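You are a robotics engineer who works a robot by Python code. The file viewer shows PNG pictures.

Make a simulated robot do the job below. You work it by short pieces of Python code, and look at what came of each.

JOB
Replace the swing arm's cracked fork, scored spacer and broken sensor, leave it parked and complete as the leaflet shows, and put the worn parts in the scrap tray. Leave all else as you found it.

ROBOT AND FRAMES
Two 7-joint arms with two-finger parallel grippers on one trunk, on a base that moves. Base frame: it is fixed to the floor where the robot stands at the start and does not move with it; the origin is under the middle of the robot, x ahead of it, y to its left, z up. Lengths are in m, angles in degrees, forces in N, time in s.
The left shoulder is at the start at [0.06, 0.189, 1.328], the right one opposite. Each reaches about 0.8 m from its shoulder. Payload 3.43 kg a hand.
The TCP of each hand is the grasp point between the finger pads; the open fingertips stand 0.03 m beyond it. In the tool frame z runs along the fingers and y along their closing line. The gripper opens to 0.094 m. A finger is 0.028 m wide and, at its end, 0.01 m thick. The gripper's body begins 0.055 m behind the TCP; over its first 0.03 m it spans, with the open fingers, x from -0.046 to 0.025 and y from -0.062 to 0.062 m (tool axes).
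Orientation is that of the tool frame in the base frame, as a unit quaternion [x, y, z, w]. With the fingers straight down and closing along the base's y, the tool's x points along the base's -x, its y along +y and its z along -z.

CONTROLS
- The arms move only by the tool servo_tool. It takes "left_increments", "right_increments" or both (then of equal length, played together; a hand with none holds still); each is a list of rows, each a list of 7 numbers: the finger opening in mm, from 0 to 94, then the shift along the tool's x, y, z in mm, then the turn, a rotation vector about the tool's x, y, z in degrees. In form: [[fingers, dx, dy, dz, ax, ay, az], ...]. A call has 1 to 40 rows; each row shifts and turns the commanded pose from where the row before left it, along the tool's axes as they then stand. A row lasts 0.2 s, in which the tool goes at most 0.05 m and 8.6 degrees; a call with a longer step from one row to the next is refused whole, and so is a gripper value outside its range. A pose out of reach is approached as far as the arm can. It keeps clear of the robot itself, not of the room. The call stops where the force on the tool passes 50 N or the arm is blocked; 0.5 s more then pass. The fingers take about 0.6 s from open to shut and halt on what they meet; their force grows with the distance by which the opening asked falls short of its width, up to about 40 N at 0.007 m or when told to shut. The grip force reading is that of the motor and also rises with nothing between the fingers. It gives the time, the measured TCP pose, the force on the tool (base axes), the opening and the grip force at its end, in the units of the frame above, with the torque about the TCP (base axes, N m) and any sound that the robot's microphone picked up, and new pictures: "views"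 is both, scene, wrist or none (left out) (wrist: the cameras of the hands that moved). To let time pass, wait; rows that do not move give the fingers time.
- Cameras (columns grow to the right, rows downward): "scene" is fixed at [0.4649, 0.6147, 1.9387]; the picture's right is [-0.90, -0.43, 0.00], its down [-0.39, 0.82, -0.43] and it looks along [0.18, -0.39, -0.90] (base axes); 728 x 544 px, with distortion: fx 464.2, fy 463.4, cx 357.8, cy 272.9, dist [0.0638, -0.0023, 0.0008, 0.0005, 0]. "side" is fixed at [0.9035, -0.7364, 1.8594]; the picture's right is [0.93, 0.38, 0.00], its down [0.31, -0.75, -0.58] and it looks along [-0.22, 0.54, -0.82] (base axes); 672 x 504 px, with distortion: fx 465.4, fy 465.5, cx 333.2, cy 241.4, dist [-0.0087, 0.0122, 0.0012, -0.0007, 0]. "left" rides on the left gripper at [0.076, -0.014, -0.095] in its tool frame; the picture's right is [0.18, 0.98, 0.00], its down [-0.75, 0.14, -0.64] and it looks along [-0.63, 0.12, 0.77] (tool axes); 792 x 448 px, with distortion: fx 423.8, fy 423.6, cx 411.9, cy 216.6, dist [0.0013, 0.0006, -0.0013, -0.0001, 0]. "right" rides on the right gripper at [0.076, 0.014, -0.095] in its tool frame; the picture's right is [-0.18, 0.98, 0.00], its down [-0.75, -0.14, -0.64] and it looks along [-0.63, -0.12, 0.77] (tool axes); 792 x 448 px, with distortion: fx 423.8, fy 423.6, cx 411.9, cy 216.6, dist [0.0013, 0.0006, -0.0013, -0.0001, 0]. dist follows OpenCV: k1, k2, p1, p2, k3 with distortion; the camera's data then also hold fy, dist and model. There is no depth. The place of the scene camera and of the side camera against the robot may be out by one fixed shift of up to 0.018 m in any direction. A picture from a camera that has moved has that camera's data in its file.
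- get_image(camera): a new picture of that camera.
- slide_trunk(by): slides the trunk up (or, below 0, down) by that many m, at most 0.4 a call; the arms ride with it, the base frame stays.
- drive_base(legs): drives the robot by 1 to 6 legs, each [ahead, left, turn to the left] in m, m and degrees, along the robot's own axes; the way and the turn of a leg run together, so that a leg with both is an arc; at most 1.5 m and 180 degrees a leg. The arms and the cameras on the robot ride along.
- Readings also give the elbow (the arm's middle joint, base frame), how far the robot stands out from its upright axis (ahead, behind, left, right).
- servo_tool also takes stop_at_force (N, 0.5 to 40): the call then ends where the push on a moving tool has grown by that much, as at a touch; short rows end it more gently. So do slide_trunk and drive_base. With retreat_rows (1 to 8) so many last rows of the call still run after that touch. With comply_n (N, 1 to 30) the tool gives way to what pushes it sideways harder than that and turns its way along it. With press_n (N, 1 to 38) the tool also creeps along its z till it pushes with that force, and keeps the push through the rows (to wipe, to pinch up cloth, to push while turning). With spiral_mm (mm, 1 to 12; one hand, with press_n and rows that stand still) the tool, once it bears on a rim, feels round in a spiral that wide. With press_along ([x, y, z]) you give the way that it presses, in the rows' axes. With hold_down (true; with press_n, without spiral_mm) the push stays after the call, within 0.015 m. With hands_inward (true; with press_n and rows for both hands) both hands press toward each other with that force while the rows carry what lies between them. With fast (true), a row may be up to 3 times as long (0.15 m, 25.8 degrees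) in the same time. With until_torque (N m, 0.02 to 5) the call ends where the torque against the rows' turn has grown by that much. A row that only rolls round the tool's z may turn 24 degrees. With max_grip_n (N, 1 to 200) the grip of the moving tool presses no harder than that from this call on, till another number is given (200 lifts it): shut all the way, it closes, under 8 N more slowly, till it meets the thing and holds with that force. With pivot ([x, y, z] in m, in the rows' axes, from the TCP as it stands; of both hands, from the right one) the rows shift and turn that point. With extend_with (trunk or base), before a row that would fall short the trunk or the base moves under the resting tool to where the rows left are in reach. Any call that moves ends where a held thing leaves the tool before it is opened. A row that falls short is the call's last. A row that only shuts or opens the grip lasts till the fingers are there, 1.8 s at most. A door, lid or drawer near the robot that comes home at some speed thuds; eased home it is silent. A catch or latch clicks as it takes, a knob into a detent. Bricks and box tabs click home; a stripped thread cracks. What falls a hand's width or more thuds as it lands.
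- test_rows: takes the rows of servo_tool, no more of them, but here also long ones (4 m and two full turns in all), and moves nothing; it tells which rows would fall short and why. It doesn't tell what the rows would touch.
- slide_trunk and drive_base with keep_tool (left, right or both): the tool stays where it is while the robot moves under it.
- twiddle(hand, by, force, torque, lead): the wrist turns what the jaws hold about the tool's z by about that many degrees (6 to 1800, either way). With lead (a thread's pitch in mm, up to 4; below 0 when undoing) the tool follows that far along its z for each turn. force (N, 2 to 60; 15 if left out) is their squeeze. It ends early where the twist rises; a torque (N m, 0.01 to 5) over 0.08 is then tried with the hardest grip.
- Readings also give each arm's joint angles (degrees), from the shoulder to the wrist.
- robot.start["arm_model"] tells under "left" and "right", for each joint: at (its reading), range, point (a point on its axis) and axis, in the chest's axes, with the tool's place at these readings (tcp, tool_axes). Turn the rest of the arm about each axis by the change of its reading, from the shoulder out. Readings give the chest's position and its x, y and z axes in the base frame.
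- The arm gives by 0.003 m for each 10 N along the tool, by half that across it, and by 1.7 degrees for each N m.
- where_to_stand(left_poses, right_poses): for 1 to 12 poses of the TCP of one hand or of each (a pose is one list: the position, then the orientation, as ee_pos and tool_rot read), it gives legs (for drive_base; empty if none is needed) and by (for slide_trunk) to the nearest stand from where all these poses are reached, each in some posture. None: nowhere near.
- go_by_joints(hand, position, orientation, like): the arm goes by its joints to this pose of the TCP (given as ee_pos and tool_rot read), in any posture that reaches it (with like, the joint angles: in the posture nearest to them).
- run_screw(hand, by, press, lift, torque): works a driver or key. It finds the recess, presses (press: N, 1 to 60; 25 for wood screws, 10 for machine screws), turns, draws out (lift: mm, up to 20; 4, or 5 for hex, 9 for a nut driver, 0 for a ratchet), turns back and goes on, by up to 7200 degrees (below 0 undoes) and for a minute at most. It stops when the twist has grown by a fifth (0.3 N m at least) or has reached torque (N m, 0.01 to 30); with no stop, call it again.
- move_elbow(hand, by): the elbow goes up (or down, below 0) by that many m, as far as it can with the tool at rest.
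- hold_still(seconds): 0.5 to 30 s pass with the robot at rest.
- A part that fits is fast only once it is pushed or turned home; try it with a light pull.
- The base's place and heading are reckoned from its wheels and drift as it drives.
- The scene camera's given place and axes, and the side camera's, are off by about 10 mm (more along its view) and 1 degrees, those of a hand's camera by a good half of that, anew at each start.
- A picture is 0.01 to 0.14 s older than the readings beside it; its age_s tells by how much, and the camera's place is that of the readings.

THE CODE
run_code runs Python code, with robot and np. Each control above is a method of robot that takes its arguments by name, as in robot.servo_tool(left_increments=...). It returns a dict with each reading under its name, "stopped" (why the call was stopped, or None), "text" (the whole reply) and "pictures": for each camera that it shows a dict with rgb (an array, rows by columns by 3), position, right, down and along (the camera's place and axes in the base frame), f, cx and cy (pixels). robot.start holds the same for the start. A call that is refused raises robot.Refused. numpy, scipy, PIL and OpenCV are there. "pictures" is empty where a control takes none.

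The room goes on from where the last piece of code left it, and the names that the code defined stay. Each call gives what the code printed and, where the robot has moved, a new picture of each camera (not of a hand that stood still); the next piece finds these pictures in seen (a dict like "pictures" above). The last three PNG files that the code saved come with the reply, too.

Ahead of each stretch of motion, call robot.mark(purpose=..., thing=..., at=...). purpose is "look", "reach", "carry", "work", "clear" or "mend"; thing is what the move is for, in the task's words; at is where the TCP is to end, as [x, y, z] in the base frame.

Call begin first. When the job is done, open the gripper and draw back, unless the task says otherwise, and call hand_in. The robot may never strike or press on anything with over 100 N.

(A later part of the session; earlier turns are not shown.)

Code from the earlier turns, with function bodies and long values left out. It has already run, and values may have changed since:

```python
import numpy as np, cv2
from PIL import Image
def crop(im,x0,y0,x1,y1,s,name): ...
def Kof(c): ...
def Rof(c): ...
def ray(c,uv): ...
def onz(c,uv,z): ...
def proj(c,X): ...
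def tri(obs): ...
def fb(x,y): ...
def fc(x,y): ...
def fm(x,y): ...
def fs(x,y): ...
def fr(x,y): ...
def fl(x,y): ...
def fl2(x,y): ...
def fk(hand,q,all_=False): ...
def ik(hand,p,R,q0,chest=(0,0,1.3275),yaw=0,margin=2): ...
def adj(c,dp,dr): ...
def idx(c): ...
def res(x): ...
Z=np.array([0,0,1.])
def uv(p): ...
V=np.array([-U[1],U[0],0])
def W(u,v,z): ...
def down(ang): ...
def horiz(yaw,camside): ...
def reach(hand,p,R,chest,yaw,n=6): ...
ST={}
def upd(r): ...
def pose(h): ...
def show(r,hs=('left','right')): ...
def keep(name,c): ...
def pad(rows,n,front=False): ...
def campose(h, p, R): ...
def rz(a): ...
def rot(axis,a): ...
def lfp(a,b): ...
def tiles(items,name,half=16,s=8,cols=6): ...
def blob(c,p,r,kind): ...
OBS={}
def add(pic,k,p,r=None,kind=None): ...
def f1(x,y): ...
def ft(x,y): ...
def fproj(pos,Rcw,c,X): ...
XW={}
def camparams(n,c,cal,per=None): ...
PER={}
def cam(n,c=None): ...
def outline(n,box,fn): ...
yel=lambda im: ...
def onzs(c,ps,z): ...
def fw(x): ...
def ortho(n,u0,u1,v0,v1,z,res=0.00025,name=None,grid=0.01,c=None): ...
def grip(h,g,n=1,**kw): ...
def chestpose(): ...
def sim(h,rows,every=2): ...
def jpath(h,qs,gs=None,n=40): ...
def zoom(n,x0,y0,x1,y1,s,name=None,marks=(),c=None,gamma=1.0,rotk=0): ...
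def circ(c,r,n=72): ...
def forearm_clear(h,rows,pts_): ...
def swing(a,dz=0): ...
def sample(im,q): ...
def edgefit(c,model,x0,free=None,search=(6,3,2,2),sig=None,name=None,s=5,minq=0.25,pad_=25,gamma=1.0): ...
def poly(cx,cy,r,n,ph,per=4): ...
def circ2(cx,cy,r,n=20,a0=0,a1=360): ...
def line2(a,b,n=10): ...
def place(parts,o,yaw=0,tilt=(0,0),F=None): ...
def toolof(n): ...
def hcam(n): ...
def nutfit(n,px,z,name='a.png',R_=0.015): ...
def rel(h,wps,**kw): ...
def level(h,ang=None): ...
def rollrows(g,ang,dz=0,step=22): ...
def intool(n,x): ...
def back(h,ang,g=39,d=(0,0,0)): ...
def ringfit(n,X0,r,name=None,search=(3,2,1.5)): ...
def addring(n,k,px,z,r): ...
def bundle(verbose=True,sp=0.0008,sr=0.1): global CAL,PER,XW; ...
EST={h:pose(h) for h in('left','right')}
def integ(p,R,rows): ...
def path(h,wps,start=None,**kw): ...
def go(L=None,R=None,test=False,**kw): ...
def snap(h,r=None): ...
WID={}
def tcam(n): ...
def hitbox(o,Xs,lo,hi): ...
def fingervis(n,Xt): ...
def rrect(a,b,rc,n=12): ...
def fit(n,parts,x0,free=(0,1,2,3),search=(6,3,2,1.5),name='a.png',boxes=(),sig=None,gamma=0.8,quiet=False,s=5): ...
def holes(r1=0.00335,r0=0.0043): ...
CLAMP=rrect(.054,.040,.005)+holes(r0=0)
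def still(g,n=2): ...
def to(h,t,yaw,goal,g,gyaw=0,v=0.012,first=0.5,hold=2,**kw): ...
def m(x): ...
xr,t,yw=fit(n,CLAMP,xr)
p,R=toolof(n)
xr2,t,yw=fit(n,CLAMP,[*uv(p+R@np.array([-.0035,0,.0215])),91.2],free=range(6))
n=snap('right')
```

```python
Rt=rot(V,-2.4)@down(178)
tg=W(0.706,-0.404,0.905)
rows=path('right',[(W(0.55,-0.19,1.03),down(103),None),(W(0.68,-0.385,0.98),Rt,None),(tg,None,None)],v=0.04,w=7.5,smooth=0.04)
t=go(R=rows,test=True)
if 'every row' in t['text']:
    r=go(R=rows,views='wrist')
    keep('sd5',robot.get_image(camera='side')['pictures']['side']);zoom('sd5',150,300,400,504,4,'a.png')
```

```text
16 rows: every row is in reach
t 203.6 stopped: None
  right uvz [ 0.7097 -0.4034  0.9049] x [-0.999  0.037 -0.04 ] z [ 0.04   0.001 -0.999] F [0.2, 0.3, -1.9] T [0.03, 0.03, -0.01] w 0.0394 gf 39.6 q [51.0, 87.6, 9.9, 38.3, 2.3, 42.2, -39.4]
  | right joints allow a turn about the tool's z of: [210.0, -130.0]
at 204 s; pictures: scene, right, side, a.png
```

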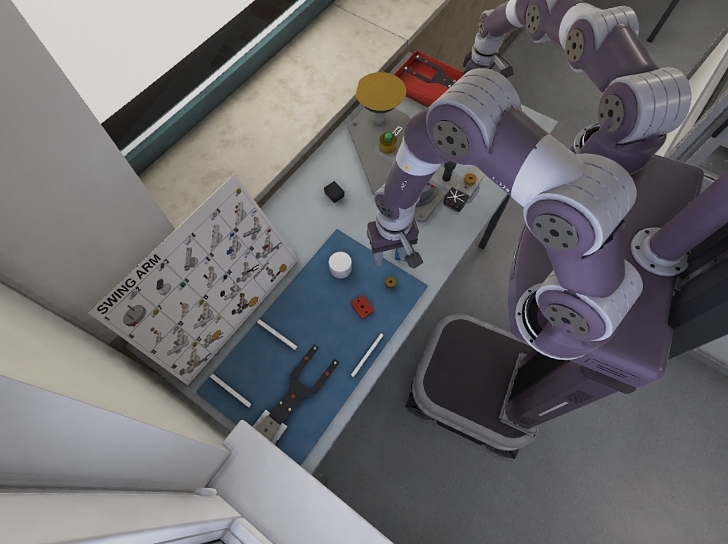

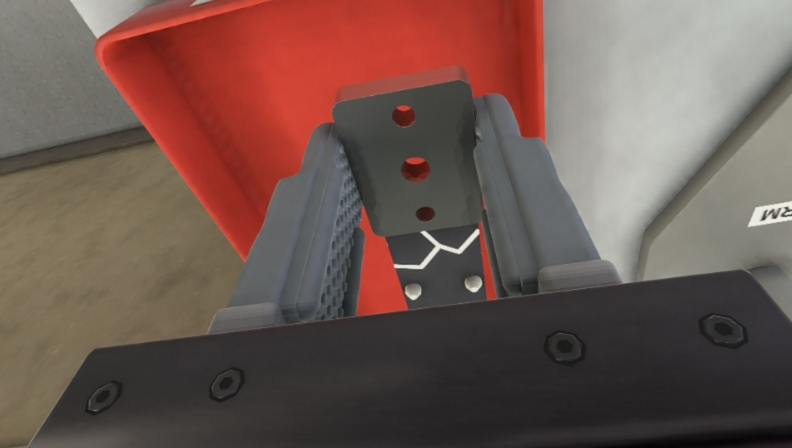

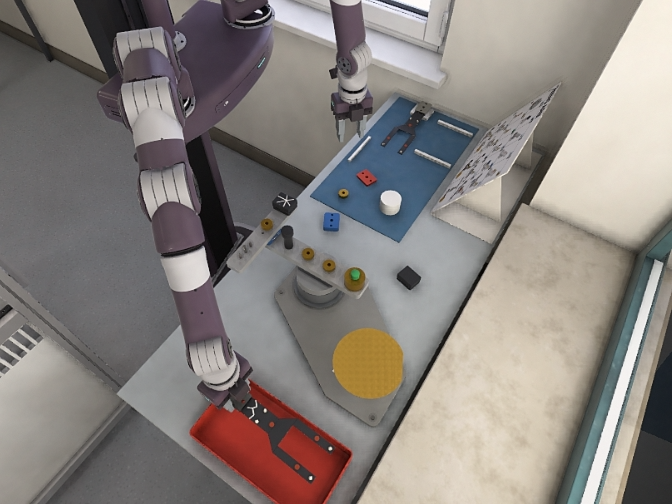

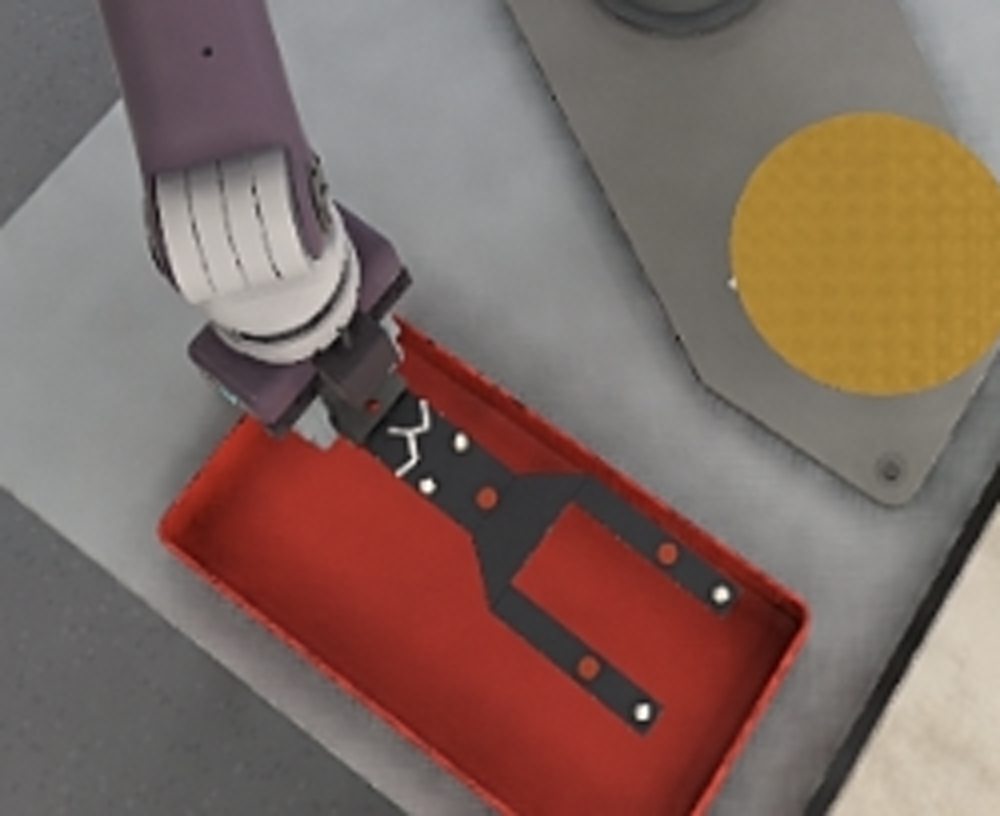

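```python
def trunk(by,**kw):
    r=upd(robot.slide_trunk(by=by,**kw));show(r)
    for h in EST:
        if kw.get('keep_tool') not in(h,'both'): EST[h]=(EST[h][0]+Z*by if not r['stopped'] else pose(h)[0],EST[h][1])
    print(ST['chest position']);return r
r=trunk(-0.058)
p,R=EST['right'];d=R.T@W(0,-0.003,-0.004)*1000;dn=R.T@(-Z)
r=go(R=[[0,*d,0,0,0]]+[[0,*(dn*2.5),0,0,0]]*6,stop_at_force=3,views='wrist')
```

```text
t 205.1 stopped: None
  left uvz [0.5603 0.2696 0.9828] x [-0.768  0.64  -0.001] z [ 0.002  0.001 -1.   ] F [0.3, 0.0, -0.2] T [0.0, 0.0, -0.01] w 0.0442 gf 0.2 q [-16.9, 30.4, 35.3, 101.0, 0.0, 13.1, -34.1]
  right uvz [ 0.7088 -0.4041  0.8463] x [-0.998  0.039 -0.042] z [ 0.042 -0.001 -0.999] F [0.1, -0.2, -2.3] T [0.05, 0.04, 0.01] w 0.0394 gf 39.7 q [51.0, 88.3, 8.3, 39.5, 2.3, 42.0, -39.3]
[0.2187, 0.0648, 1.2718]
t 206.8 stopped: stopped in row 6 (right hand): the force on the tool changed by as much as was asked; the commanded pose now lies on the row's line, as far along as the tool got
  right uvz [ 0.7093 -0.4068  0.8348] x [-0.999  0.037 -0.04 ] z [ 0.04   0.001 -0.999] F [0.3, -0.3, -0.5] T [0.03, 0.09, 0.01] w 0.0394 gf 39.8 q [51.2, 92.5, 6.3, 35.9, 2.2, 43.4, -39.5]
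  | right joints allow a turn about the tool's z of: [210.0, -130.0]
  | stopped in row 6 (right hand): the force on the tool changed by as much as was asked; the commanded pose now lies on the row's line, as far along as the tool got
at 207 s; pictures: scene, right, left, side
```

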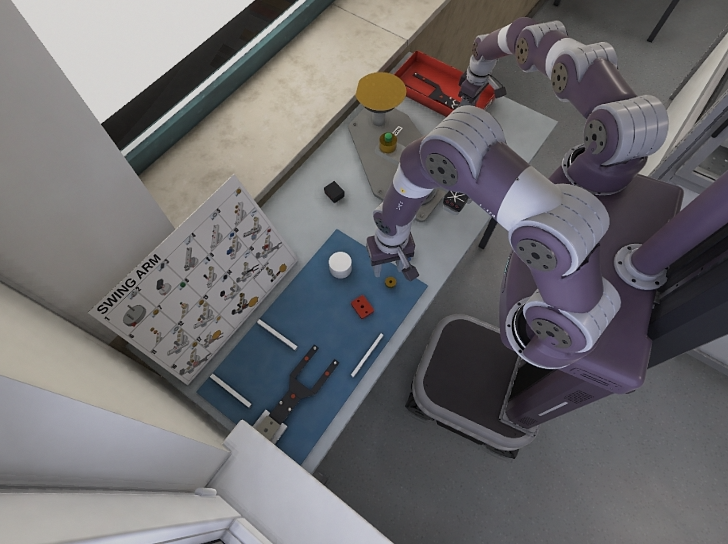

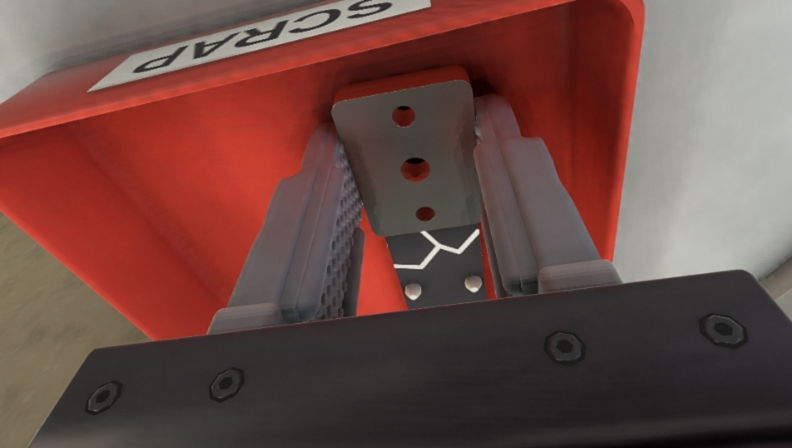

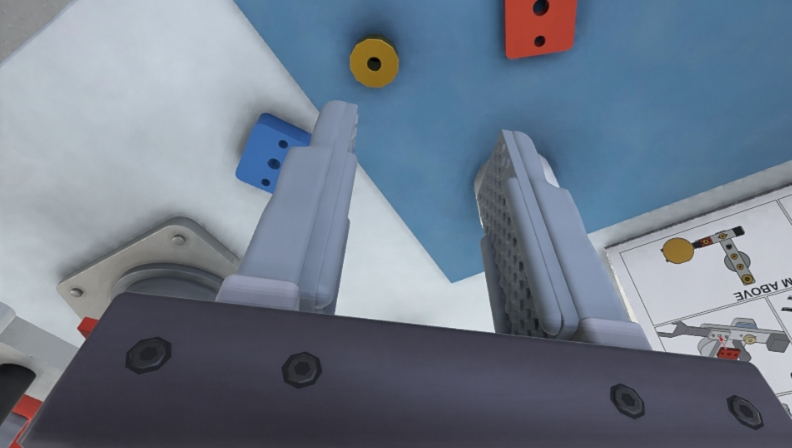

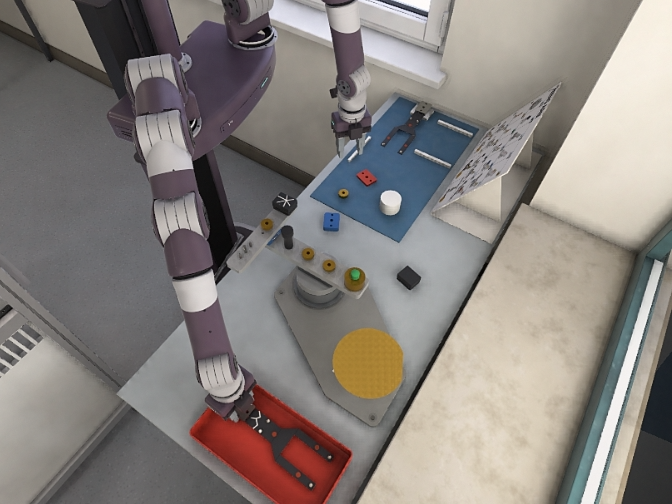

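```python
keep('L40',seen['left']);WID['L40']=0.044
def cm(n): return cam(n) if n in PER or n[0]=='s' else hcam(n)
NS=W(0.859,0.091,0.815)
def around(n,X,half,size=330,gamma=0.5):
    c=cm(n);q=proj(c,X);d=np.linalg.norm(X-c['position']);h=int(half*c['f']/d)
    pd=cv2.copyMakeBorder(c['rgb'],200,200,200,200,cv2.BORDER_CONSTANT);x,y=int(q[0])+200,int(q[1])+200
    t=cv2.resize((255*(pd[y-h:y+h,x-h:x+h]/255.)**gamma).astype(np.uint8),(size,size),interpolation=cv2.INTER_CUBIC).copy()
    cv2.putText(t,n+' from %.0f'%np.degrees(np.arctan2(*uv(c['position']-X)[[1,0]])),(3,14),0,0.5,(0,0,255),1);return t
ns=['sc0','sd0','R0','R1','L5','L11','R6','R7']
ims=[around(n,NS,0.055) for n in ns];Image.fromarray(np.vstack([np.hstack(ims[:4]),np.hstack(ims[4:])])).save('a.png')
OS=W(0.532,0.018,0.966)
ims=[around(n,OS,0.05,400) for n in['sc0','L5','L0','L15','sd0','sd4']];Image.fromarray(np.vstack([np.hstack(ims[:3]),np.hstack(ims[3:])])).save('b.png')
ims=[ortho(n,0.82,0.90,0.05,0.13,0.825,res=0.0002,c=cm(n),grid=0.01) for n in('sc0','sd0','R1','L5')]+[ortho(n,0.49,0.57,-0.02,0.06,0.978,res=0.0002,c=cm(n),grid=0.01) for n in('sd0','L0','L5','L15')]
Image.fromarray((255*(np.vstack([np.hstack(ims[:4]),np.hstack(ims[4:])])/255.)**0.6).astype(np.uint8)).save('c.png')
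```

```text
at 207 s; pictures: a.png, b.png, c.png
```

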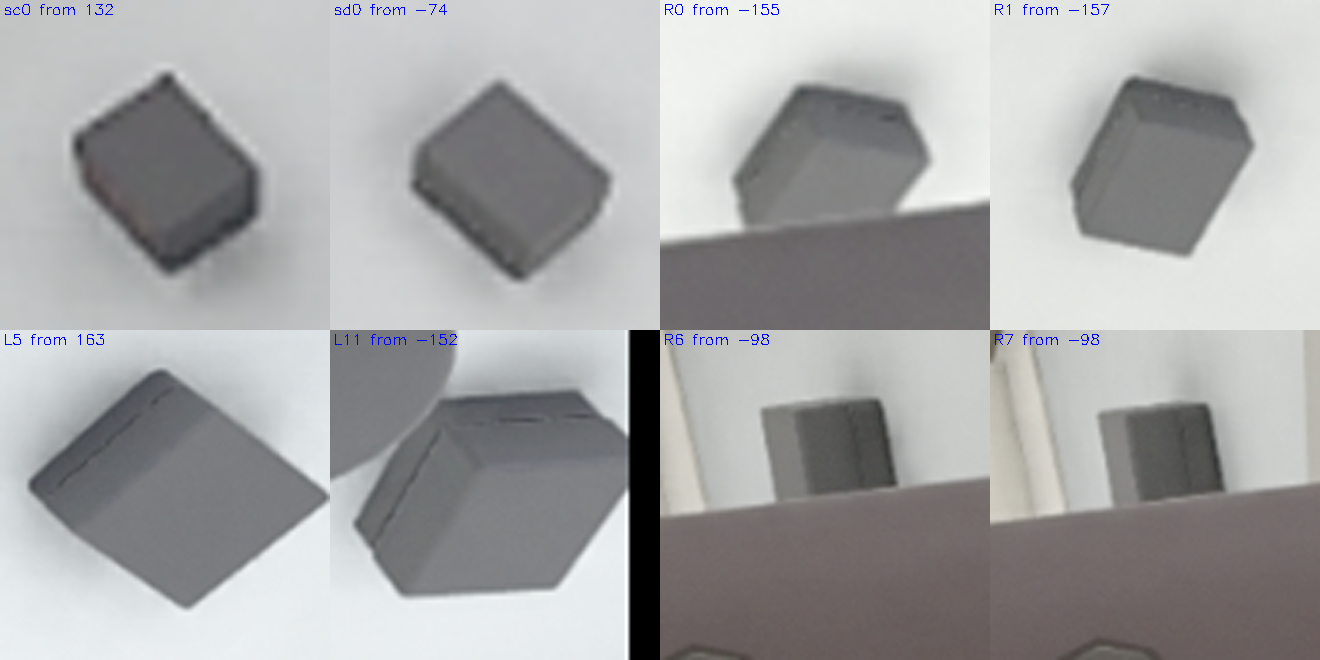

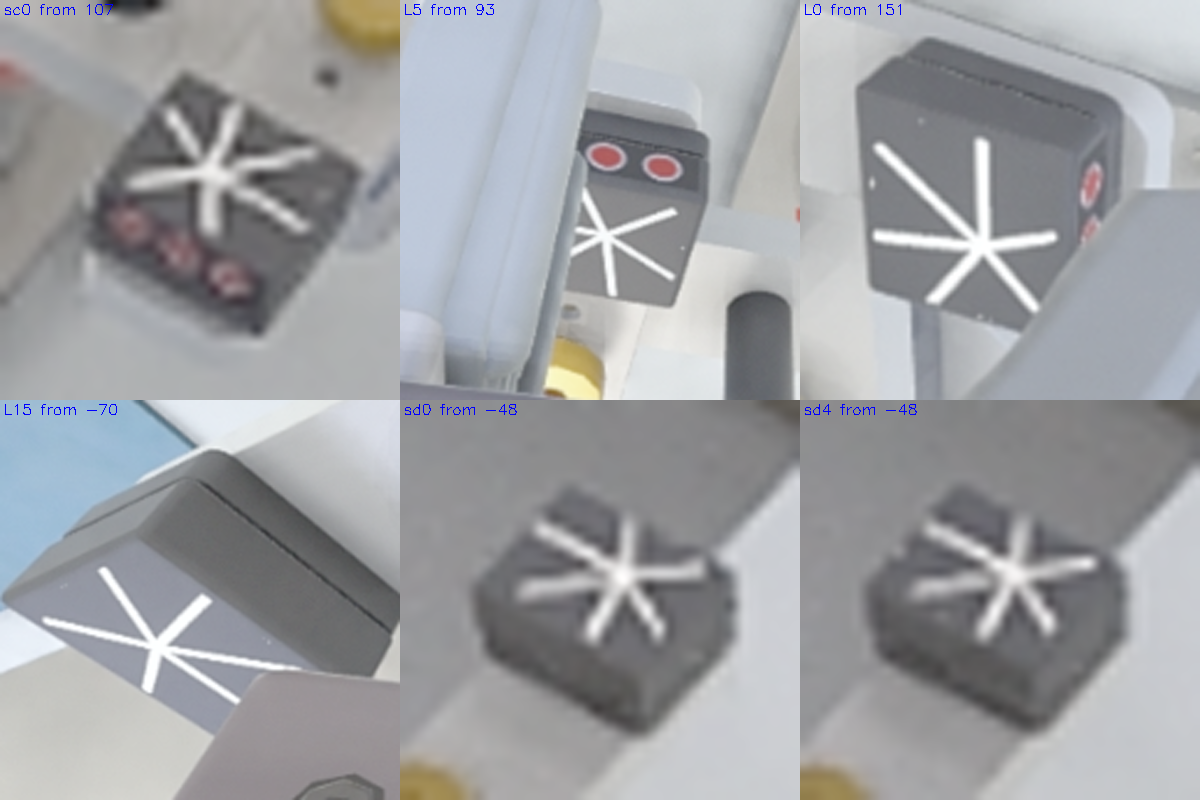

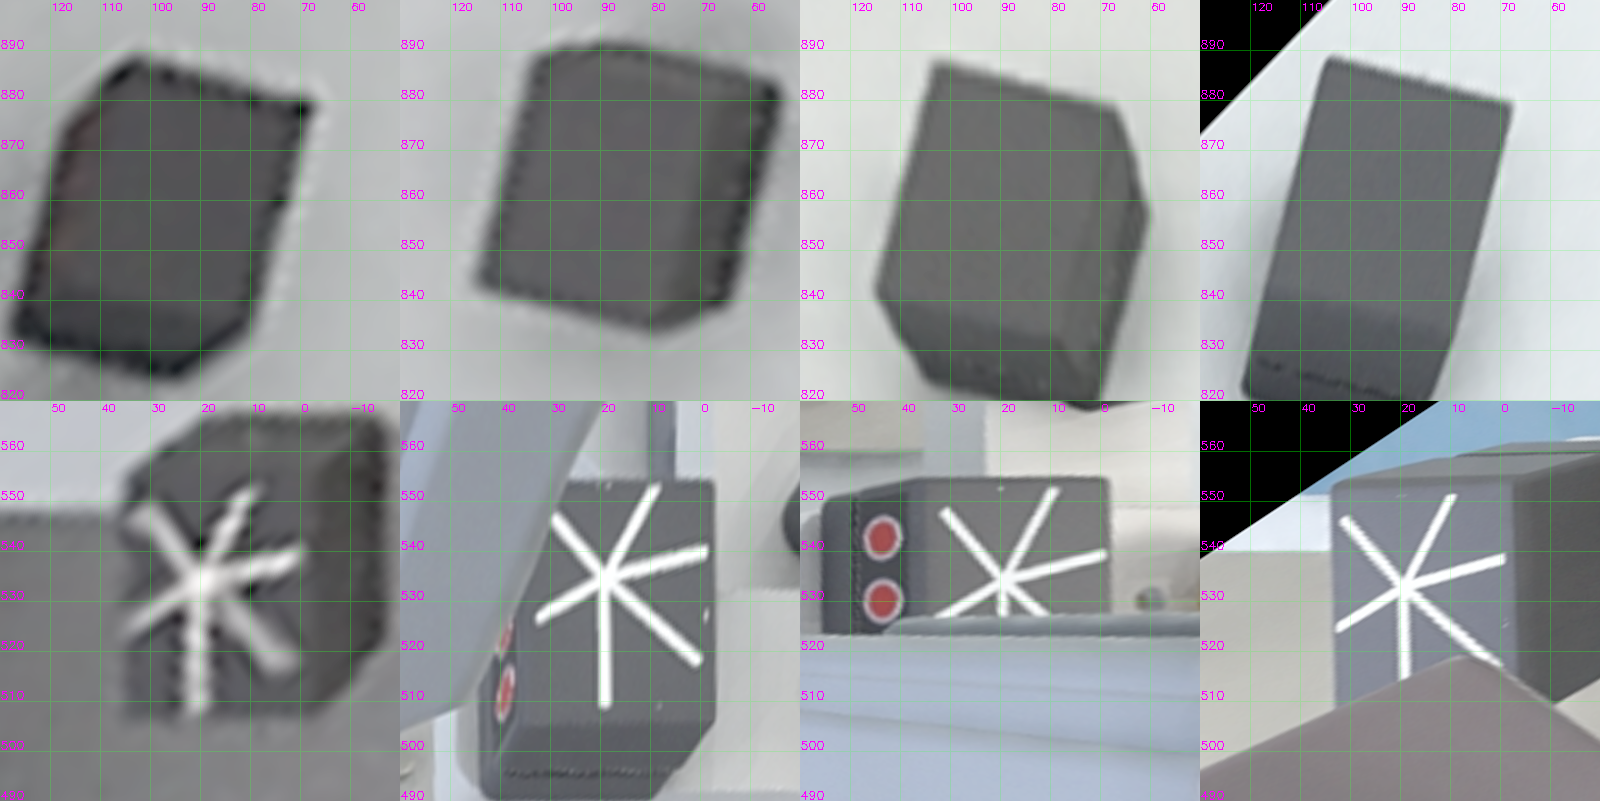

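```python
p,R=EST['right']
robot.mark(purpose='clear',thing='cracked fork',at=(p+Z*0.08).tolist())
tg=W(0.530,0.016,1.018)
wp=[(p+Z*0.08,None,48),(W(0.62,-0.28,1.03),down(181),50),(tg+W(0.003,-0.03,0.025),down(181.3),50),(tg,None,50)]
rows=[[47,0,0,0,0,0,0]]+path('right',wp,g0=47,v=0.042,smooth=0.035)+still(50,1)
t=go(R=rows,test=True)
robot.mark(purpose='reach',thing='broken sensor',at=(tg-Z*0.025).tolist())
r=go(R=rows);n=snap('right')
SENS=rrect(.048,.037,.001,14)
xs,t,yw=fit(n,SENS,[0.530,0.016,0.978,181.3],gamma=0.5,sig=[.003,.003,.002,2,1,1])
```

```text
18 rows: every row is in reach
t 211.7 stopped: None
  right uvz [0.53   0.0173 1.0146] x [-1.    -0.025 -0.004] z [ 0.004  0.    -1.   ] F [-0.5, -0.1, -0.1] T [0.03, -0.02, 0.02] w 0.0506 gf 0.0 q [-8.5, 13.4, 42.7, 119.0, -1.5, 4.6, 19.7]
  | right joints allow a turn about the tool's z of: [150.0, -350.0]
R13 world [0.5227 0.017  0.9852] [181.89   0.     0.  ] | tool [ 7.15 -0.15 28.84] yaw -0.44 res 0.09 n 56
at 212 s; pictures: scene, right, side, a.png
```

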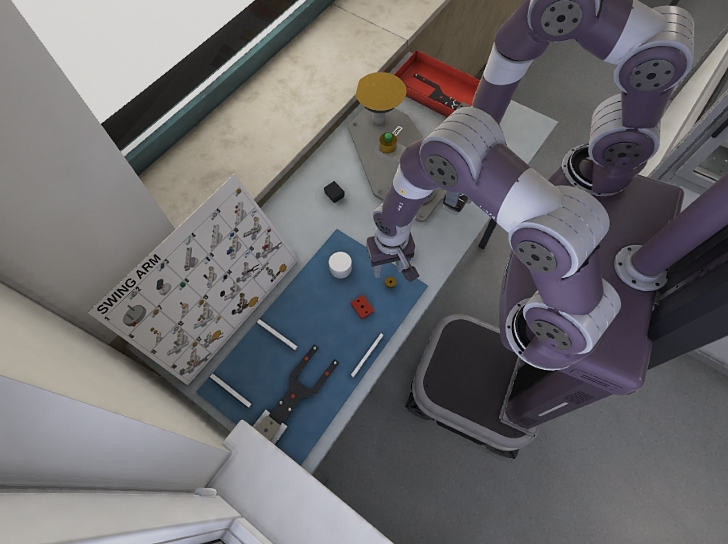

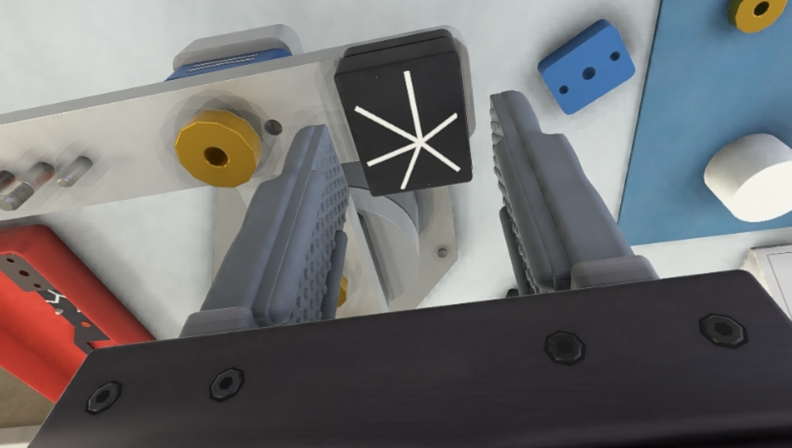

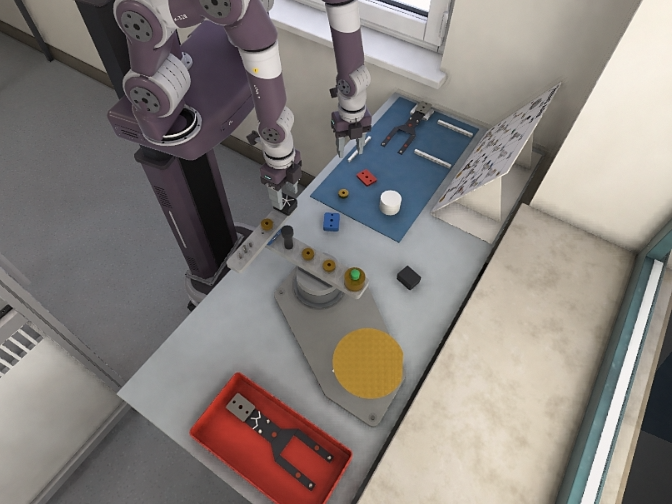

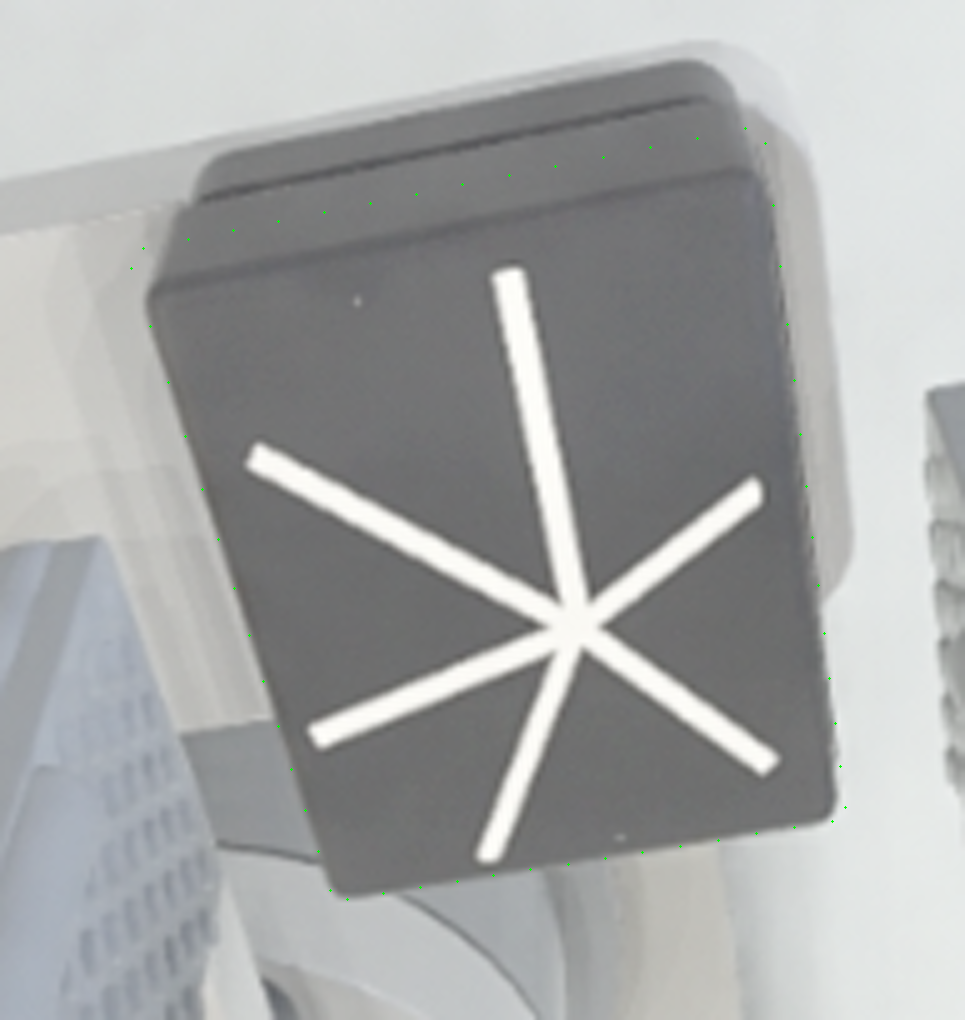

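```python
it=[];addring(n,'nutCross',(215,156),0.969,0.0043);addring(n,'linkH2',(273,127),0.9526,0.0035);it+=[add(n,'screw1',(442,252),8,'dark')]
for nn,px in(('L5',(332,281)),):pass
c=hcam(n)
m=lambda x:place(rrect(x[4],x[5],.001,14),x[:3],x[3])
x,e=edgefit(c,m,[0.5298,0.0165,0.978,181.8,.048,.037],free=[0,1,3,4,5],search=(2.5,1.5),minq=0.02,name='a.png',gamma=0.5);print(x,e)
ortho(n,0.49,0.575,-0.19,0.06,0.9526,res=0.00017,grid=0.005,c=c,name='b.png')
print(uv(onz(c,OBS['nutCross'][n],0.9689)),uv(onz(c,OBS['linkH2'][n],0.9526)),uv(onz(c,OBS['screw1'][n],0.8135)),uv(XW['screw1']))
```

```text
R13 nutCross [215.4 156.2] 4.21 0.11
R13 linkH2 [272.9 127.1] 3.49 0.05
[  0.5294   0.0165   0.978  181.7557   0.0475   0.0392] 0.28729609651335725
[ 0.531  -0.0584  0.9689] [ 0.5304 -0.0396  0.9526] [0.7502 0.0126 0.8135] [0.7519 0.0126 0.8135]
at 212 s; pictures: a.png, b.png
```

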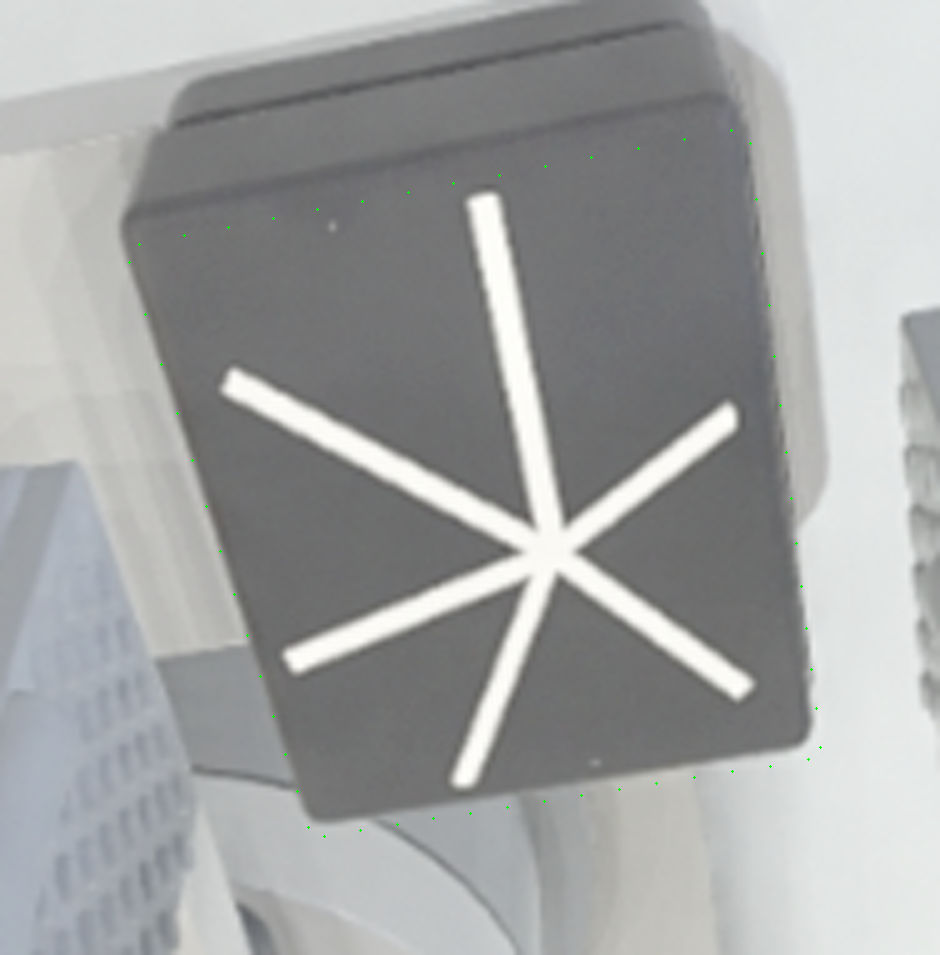

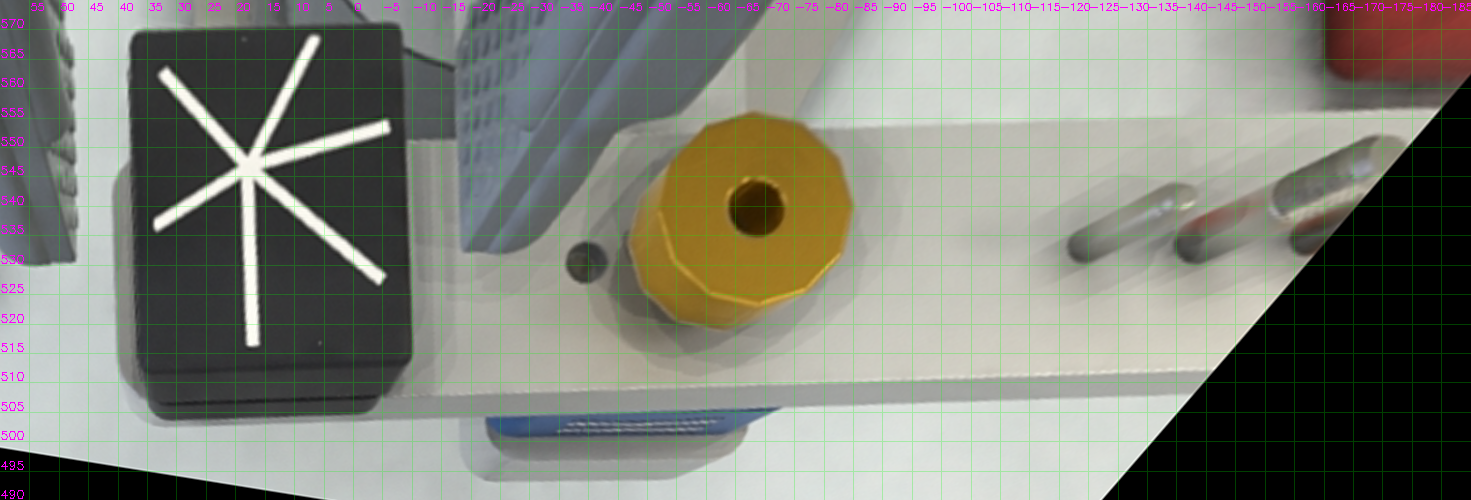

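```python
SENS=rrect(.048,.040,.001,14)
tg=W(0.5295,0.0165,0.991)
r=go(R=path('right',[(tg,down(181.7),48)],v=0.012)+[[48,0,0,0,0,0,0],[0,0,0,0,0,0,0]],max_grip_n=200);n=snap('right')
SENS_OLD=(n,EST['right'])
robot.mark(purpose='work',thing='broken sensor',at=(tg+Z*0.02).tolist())
r=go(R=[[0,0,0,-1.5,0,0,0]]*4+[[0,0,0,-3.5,0,0,0]]*5,stop_at_force=12,views='wrist')
```

```text
t 213.4 stopped: None
  right uvz [0.5297 0.0162 0.9898] x [-1.    -0.028 -0.002] z [ 0.002 -0.002 -1.   ] F [2.0, -1.2, -0.9] T [-0.02, -0.03, -0.18] w 0.0395 gf 40.3 q [-8.4, 17.7, 45.0, 116.1, -1.7, 1.1, 19.7]
  | right joints allow a turn about the tool's z of: [310.0, -350.0]
t 215.6 stopped: None
  right uvz [0.5291 0.0168 1.0147] x [-0.999 -0.034 -0.002] z [ 0.002  0.    -1.   ] F [-0.6, 0.2, -1.0] T [-0.01, -0.02, 0.0] w 0.0395 gf 39.7 q [-8.5, 13.4, 42.4, 119.3, -0.4, 4.7, 18.1]
  | right joints allow a turn about the tool's z of: [310.0, -350.0]
  | heard: pop
at 216 s; pictures: scene, right, side
```

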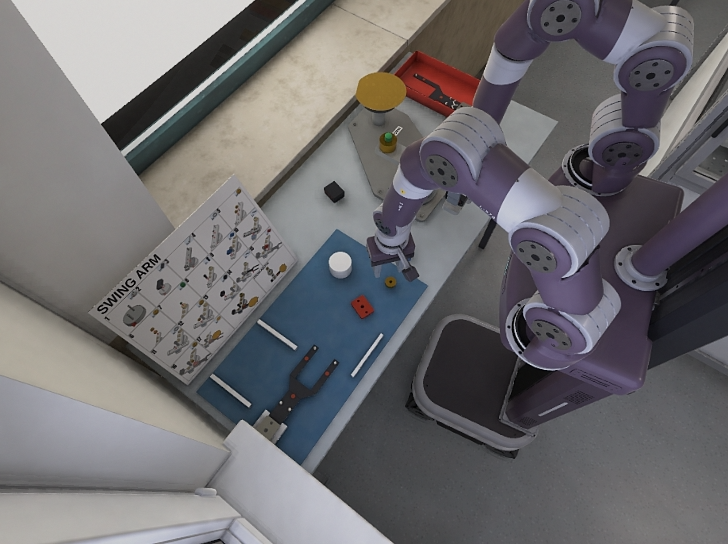

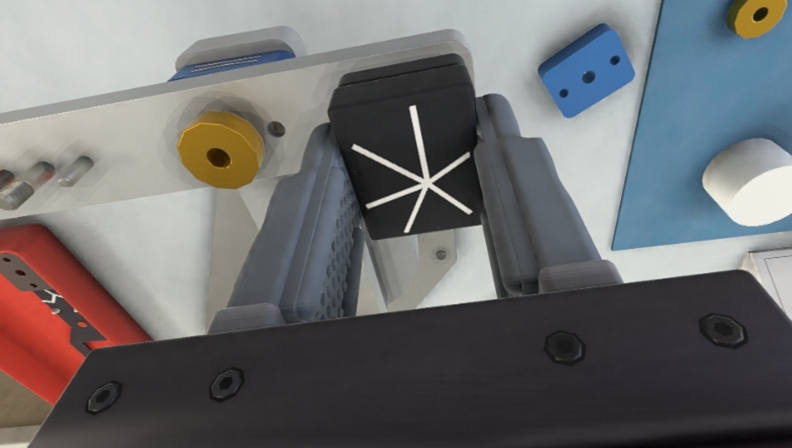

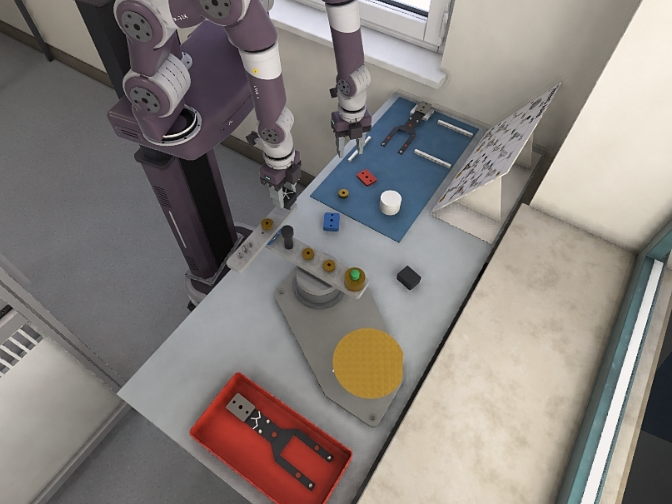

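```python
SENS_UP=snap('right')
tg=W(0.708,-0.408,0.856)
robot.mark(purpose='carry',thing='broken sensor',at=tg.tolist())
rows=path('right',[(W(0.535,0.0,1.045),None,None),(W(0.60,-0.22,1.04),down(180),None),(tg+Z*0.07,down(178),None),(tg,None,None)],v=0.042,smooth=0.04)
t=go(R=rows,test=True)
if 'every row' in t['text']:
    r=go(R=rows)
    r=go(R=[[0,0,0,2,0,0,0]]*6,stop_at_force=3,views='wrist')
```

```text
16 rows: every row is in reach
t 219.9 stopped: None
  right uvz [ 0.7075 -0.4082  0.8548] x [-0.999  0.037 -0.004] z [ 0.004  0.002 -1.   ] F [0.9, -0.5, -0.9] T [0.01, -0.01, 0.0] w 0.0395 gf 39.8 q [51.0, 89.3, 7.5, 36.3, 0.4, 46.7, -38.0]
  | right joints allow a turn about the tool's z of: [210.0, -130.0]
t 221.3 stopped: stopped in row 5 (right hand): the force on the tool changed by as much as was asked; the commanded pose now lies on the row's line, as far along as the tool got
  right uvz [ 0.7079 -0.4096  0.8503] x [-0.999  0.037 -0.004] z [ 0.004  0.002 -1.   ] F [1.5, 0.3, -0.2] T [-0.04, -0.02, -0.01] w 0.0395 gf 39.7 q [51.0, 90.1, 7.2, 35.6, 0.4, 46.9, -38.0]
  | right joints allow a turn about the tool's z of: [210.0, -130.0]
  | stopped in row 5 (right hand): the force on the tool changed by as much as was asked; the commanded pose now lies on the row's line, as far along as the tool got
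at 221 s; pictures: scene, right, side
```

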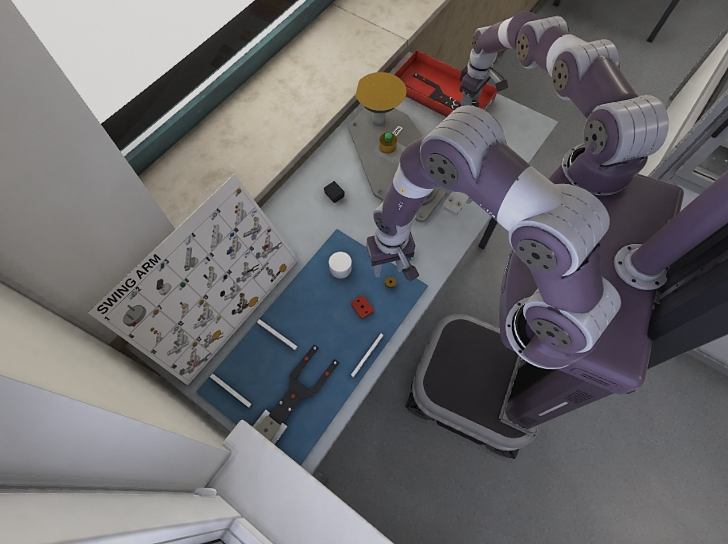

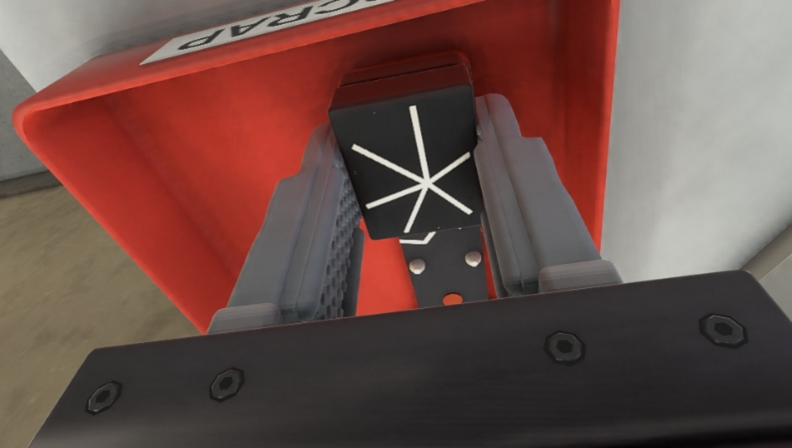

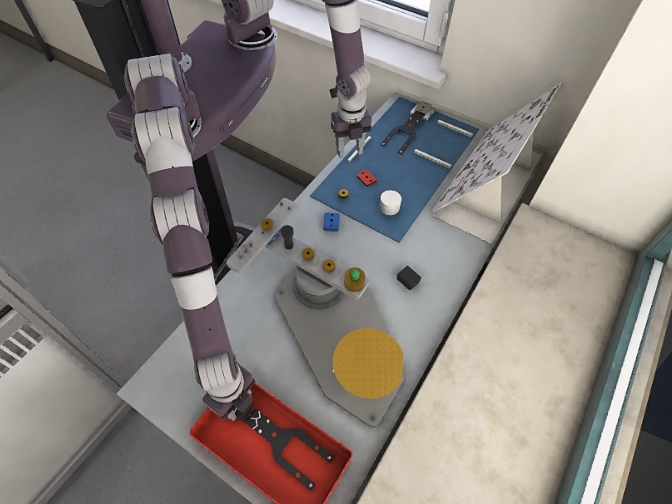

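```python
p,R=EST['right'];tg=W(0.58,-0.33,1.04)
robot.mark(purpose='clear',thing='broken sensor',at=tg.tolist())
r=go(R=[[48,0,0,0,0,0,0]]+path('right',[(p+Z*0.07,None,48),(tg,down(180),64)],g0=48))
x=nutfit('R13',(215.4,156.2),0.9689,name=None);print('flat normals at',(x[3]+15)%30)
ph=(x[3]+15)%30;xa=ph-30 if ph>5 else ph;print(xa)
tg=W(0.5313,-0.0589,1.012)
rows=path('left',[(W(0.55,0.17,1.04),down(95),42),(W(0.535,0.04,1.045),down(35),42),(tg+Z*0.012,down(xa),42),(tg,None,42)],v=0.042,w=8,smooth=0.03)+still(42)
t=go(L=rows,test=True)
robot.mark(purpose='reach',thing='link nut',at=(tg-Z*0.022).tolist())
r=go(L=rows);n=snap('left');x=nutfit(n,proj(hcam(n),XW['nutCross']),0.9689)
```

```text
t 223.8 stopped: None
  right uvz [ 0.5805 -0.3266  1.0409] x [-1.     0.005 -0.   ] z [ 0.    -0.004 -1.   ] F [0.5, 0.4, 0.1] T [-0.02, -0.01, 0.01] w 0.0636 gf 0.0 q [53.6, 27.1, 30.7, 93.9, -0.5, 28.0, -41.7]
  | right joints allow a turn about the tool's z of: [210.0, -130.0]
R13 nut [ 0.5312 -0.0588  0.9681  1.7732] res 0.06 in tool mm [  0.6156 -76.1     45.9902]
flat normals at 16.773185547492602
-13.226814452507398
23 rows: every row is in reach
t 228.5 stopped: None
  left uvz [ 0.5326 -0.0597  1.0114] x [ 0.973 -0.23  -0.   ] z [ 0.     0.002 -1.   ] F [-0.7, -0.7, -0.2] T [0.02, 0.04, -0.02] w 0.0424 gf 0.0 q [-60.8, 48.0, 19.8, 73.2, -0.2, 38.9, -143.4]
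  | left joints allow a turn about the tool's z of: [20.0, -310.0]
L41 nut [ 0.531  -0.0599  0.9686  1.6247] res 0.09 in tool mm [-0.4425 -1.018  42.2998]
at 229 s; pictures: scene, right, left, side, a.png
```

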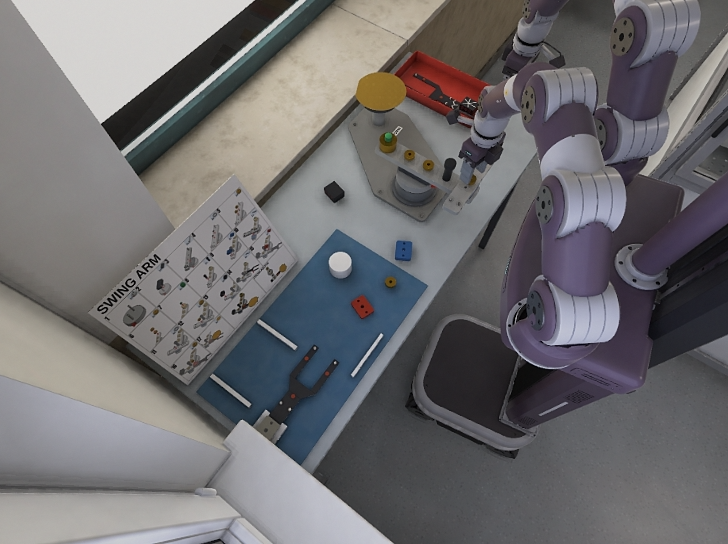

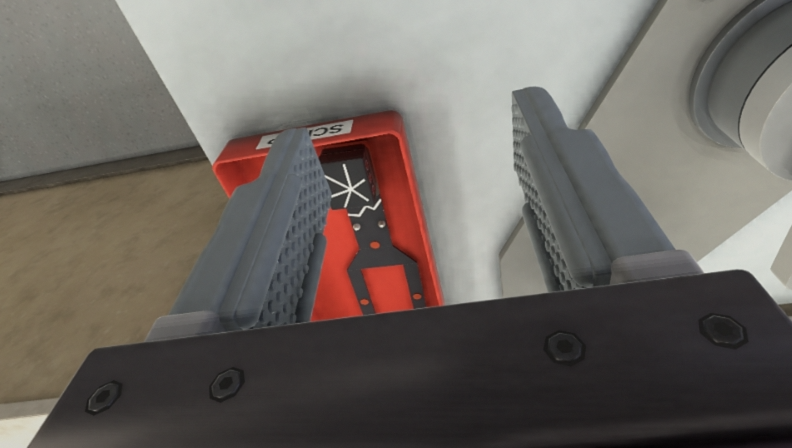

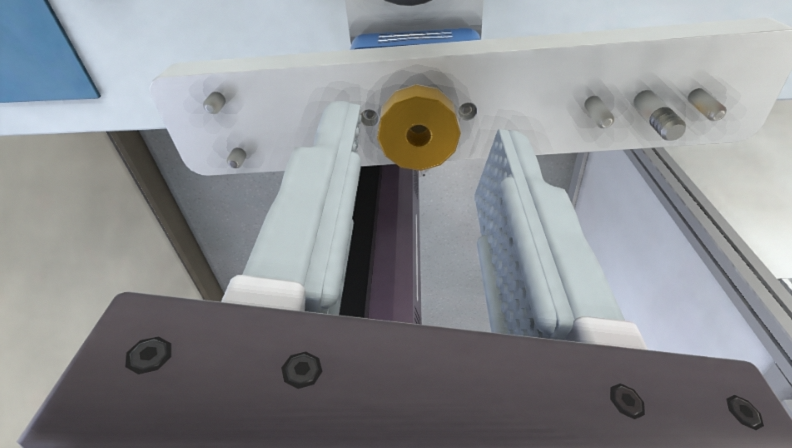

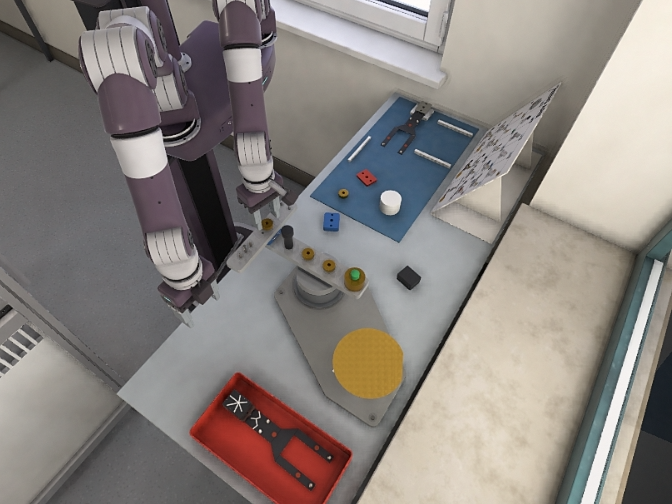

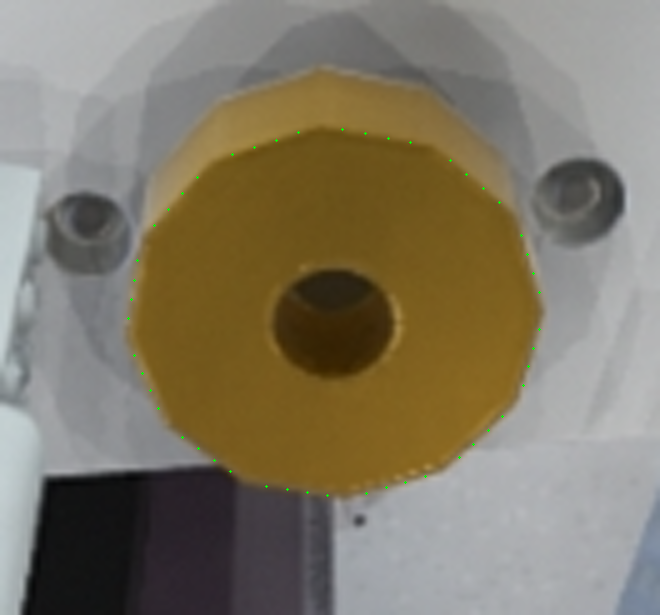

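```python
LINKPIC=n
t=intool(n,x);d=t-np.array([0.6,-0.3,18.5])
rows=rel('left',[(d[0],d[1],d[2]*.5,0,40),(d[0],d[1],d[2],0,37)],v=0.012,smooth=0.002)+still(37,1)+[[0,0,0,0,0,0,0]]
r=go(L=rows,max_grip_n=200);n=snap('left');x=nutfit(n,(422,170),0.9689,name=None)
robot.mark(purpose='work',thing='link nut',at=(EST['left'][0]+Z*0.008).tolist())
if np.hypot(*(intool(n,x)[:2]-[0.6,-0.3]))<2:
    r=go(L=[[0,0,0,0,0,0,-6]]*5+[[0,0,0,-0.05,0,0,-10]]*5,until_torque=1.2);n2=snap('left')
    im=[zoom(k,340,80,510,250,4) for k in(n,n2)];Image.fromarray(np.hstack(im)).save('a.png')
```

```text
t 230.2 stopped: None
  left uvz [ 0.5293 -0.0588  0.9889] x [ 0.973 -0.23  -0.   ] z [ 0.     0.002 -1.   ] F [-2.0, -0.4, 0.9] T [0.02, -0.01, -0.01] w 0.0278 gf 39.7 q [-60.9, 50.7, 20.6, 72.0, -0.1, 36.7, -143.4]
  | left joints allow a turn about the tool's z of: [20.0, -310.0]
L42 nut [ 0.5305 -0.059   0.9696  1.3656] res 0.08 in tool mm [ 1.4308 -0.1767 19.7425]
t 232.6 stopped: None
  left uvz [ 0.5299 -0.0601  0.9888] x [0.39  0.921 0.001] z [-0.001  0.002 -1.   ] F [-0.4, -2.5, 3.5] T [-0.03, -0.01, -0.08] w 0.0278 gf 39.7 q [-60.9, 50.6, 21.0, 71.4, 0.0, 36.9, -63.3]
  | left joints allow a turn about the tool's z of: [100.0, -230.0]
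at 233 s; pictures: scene, left, side, a.png
```

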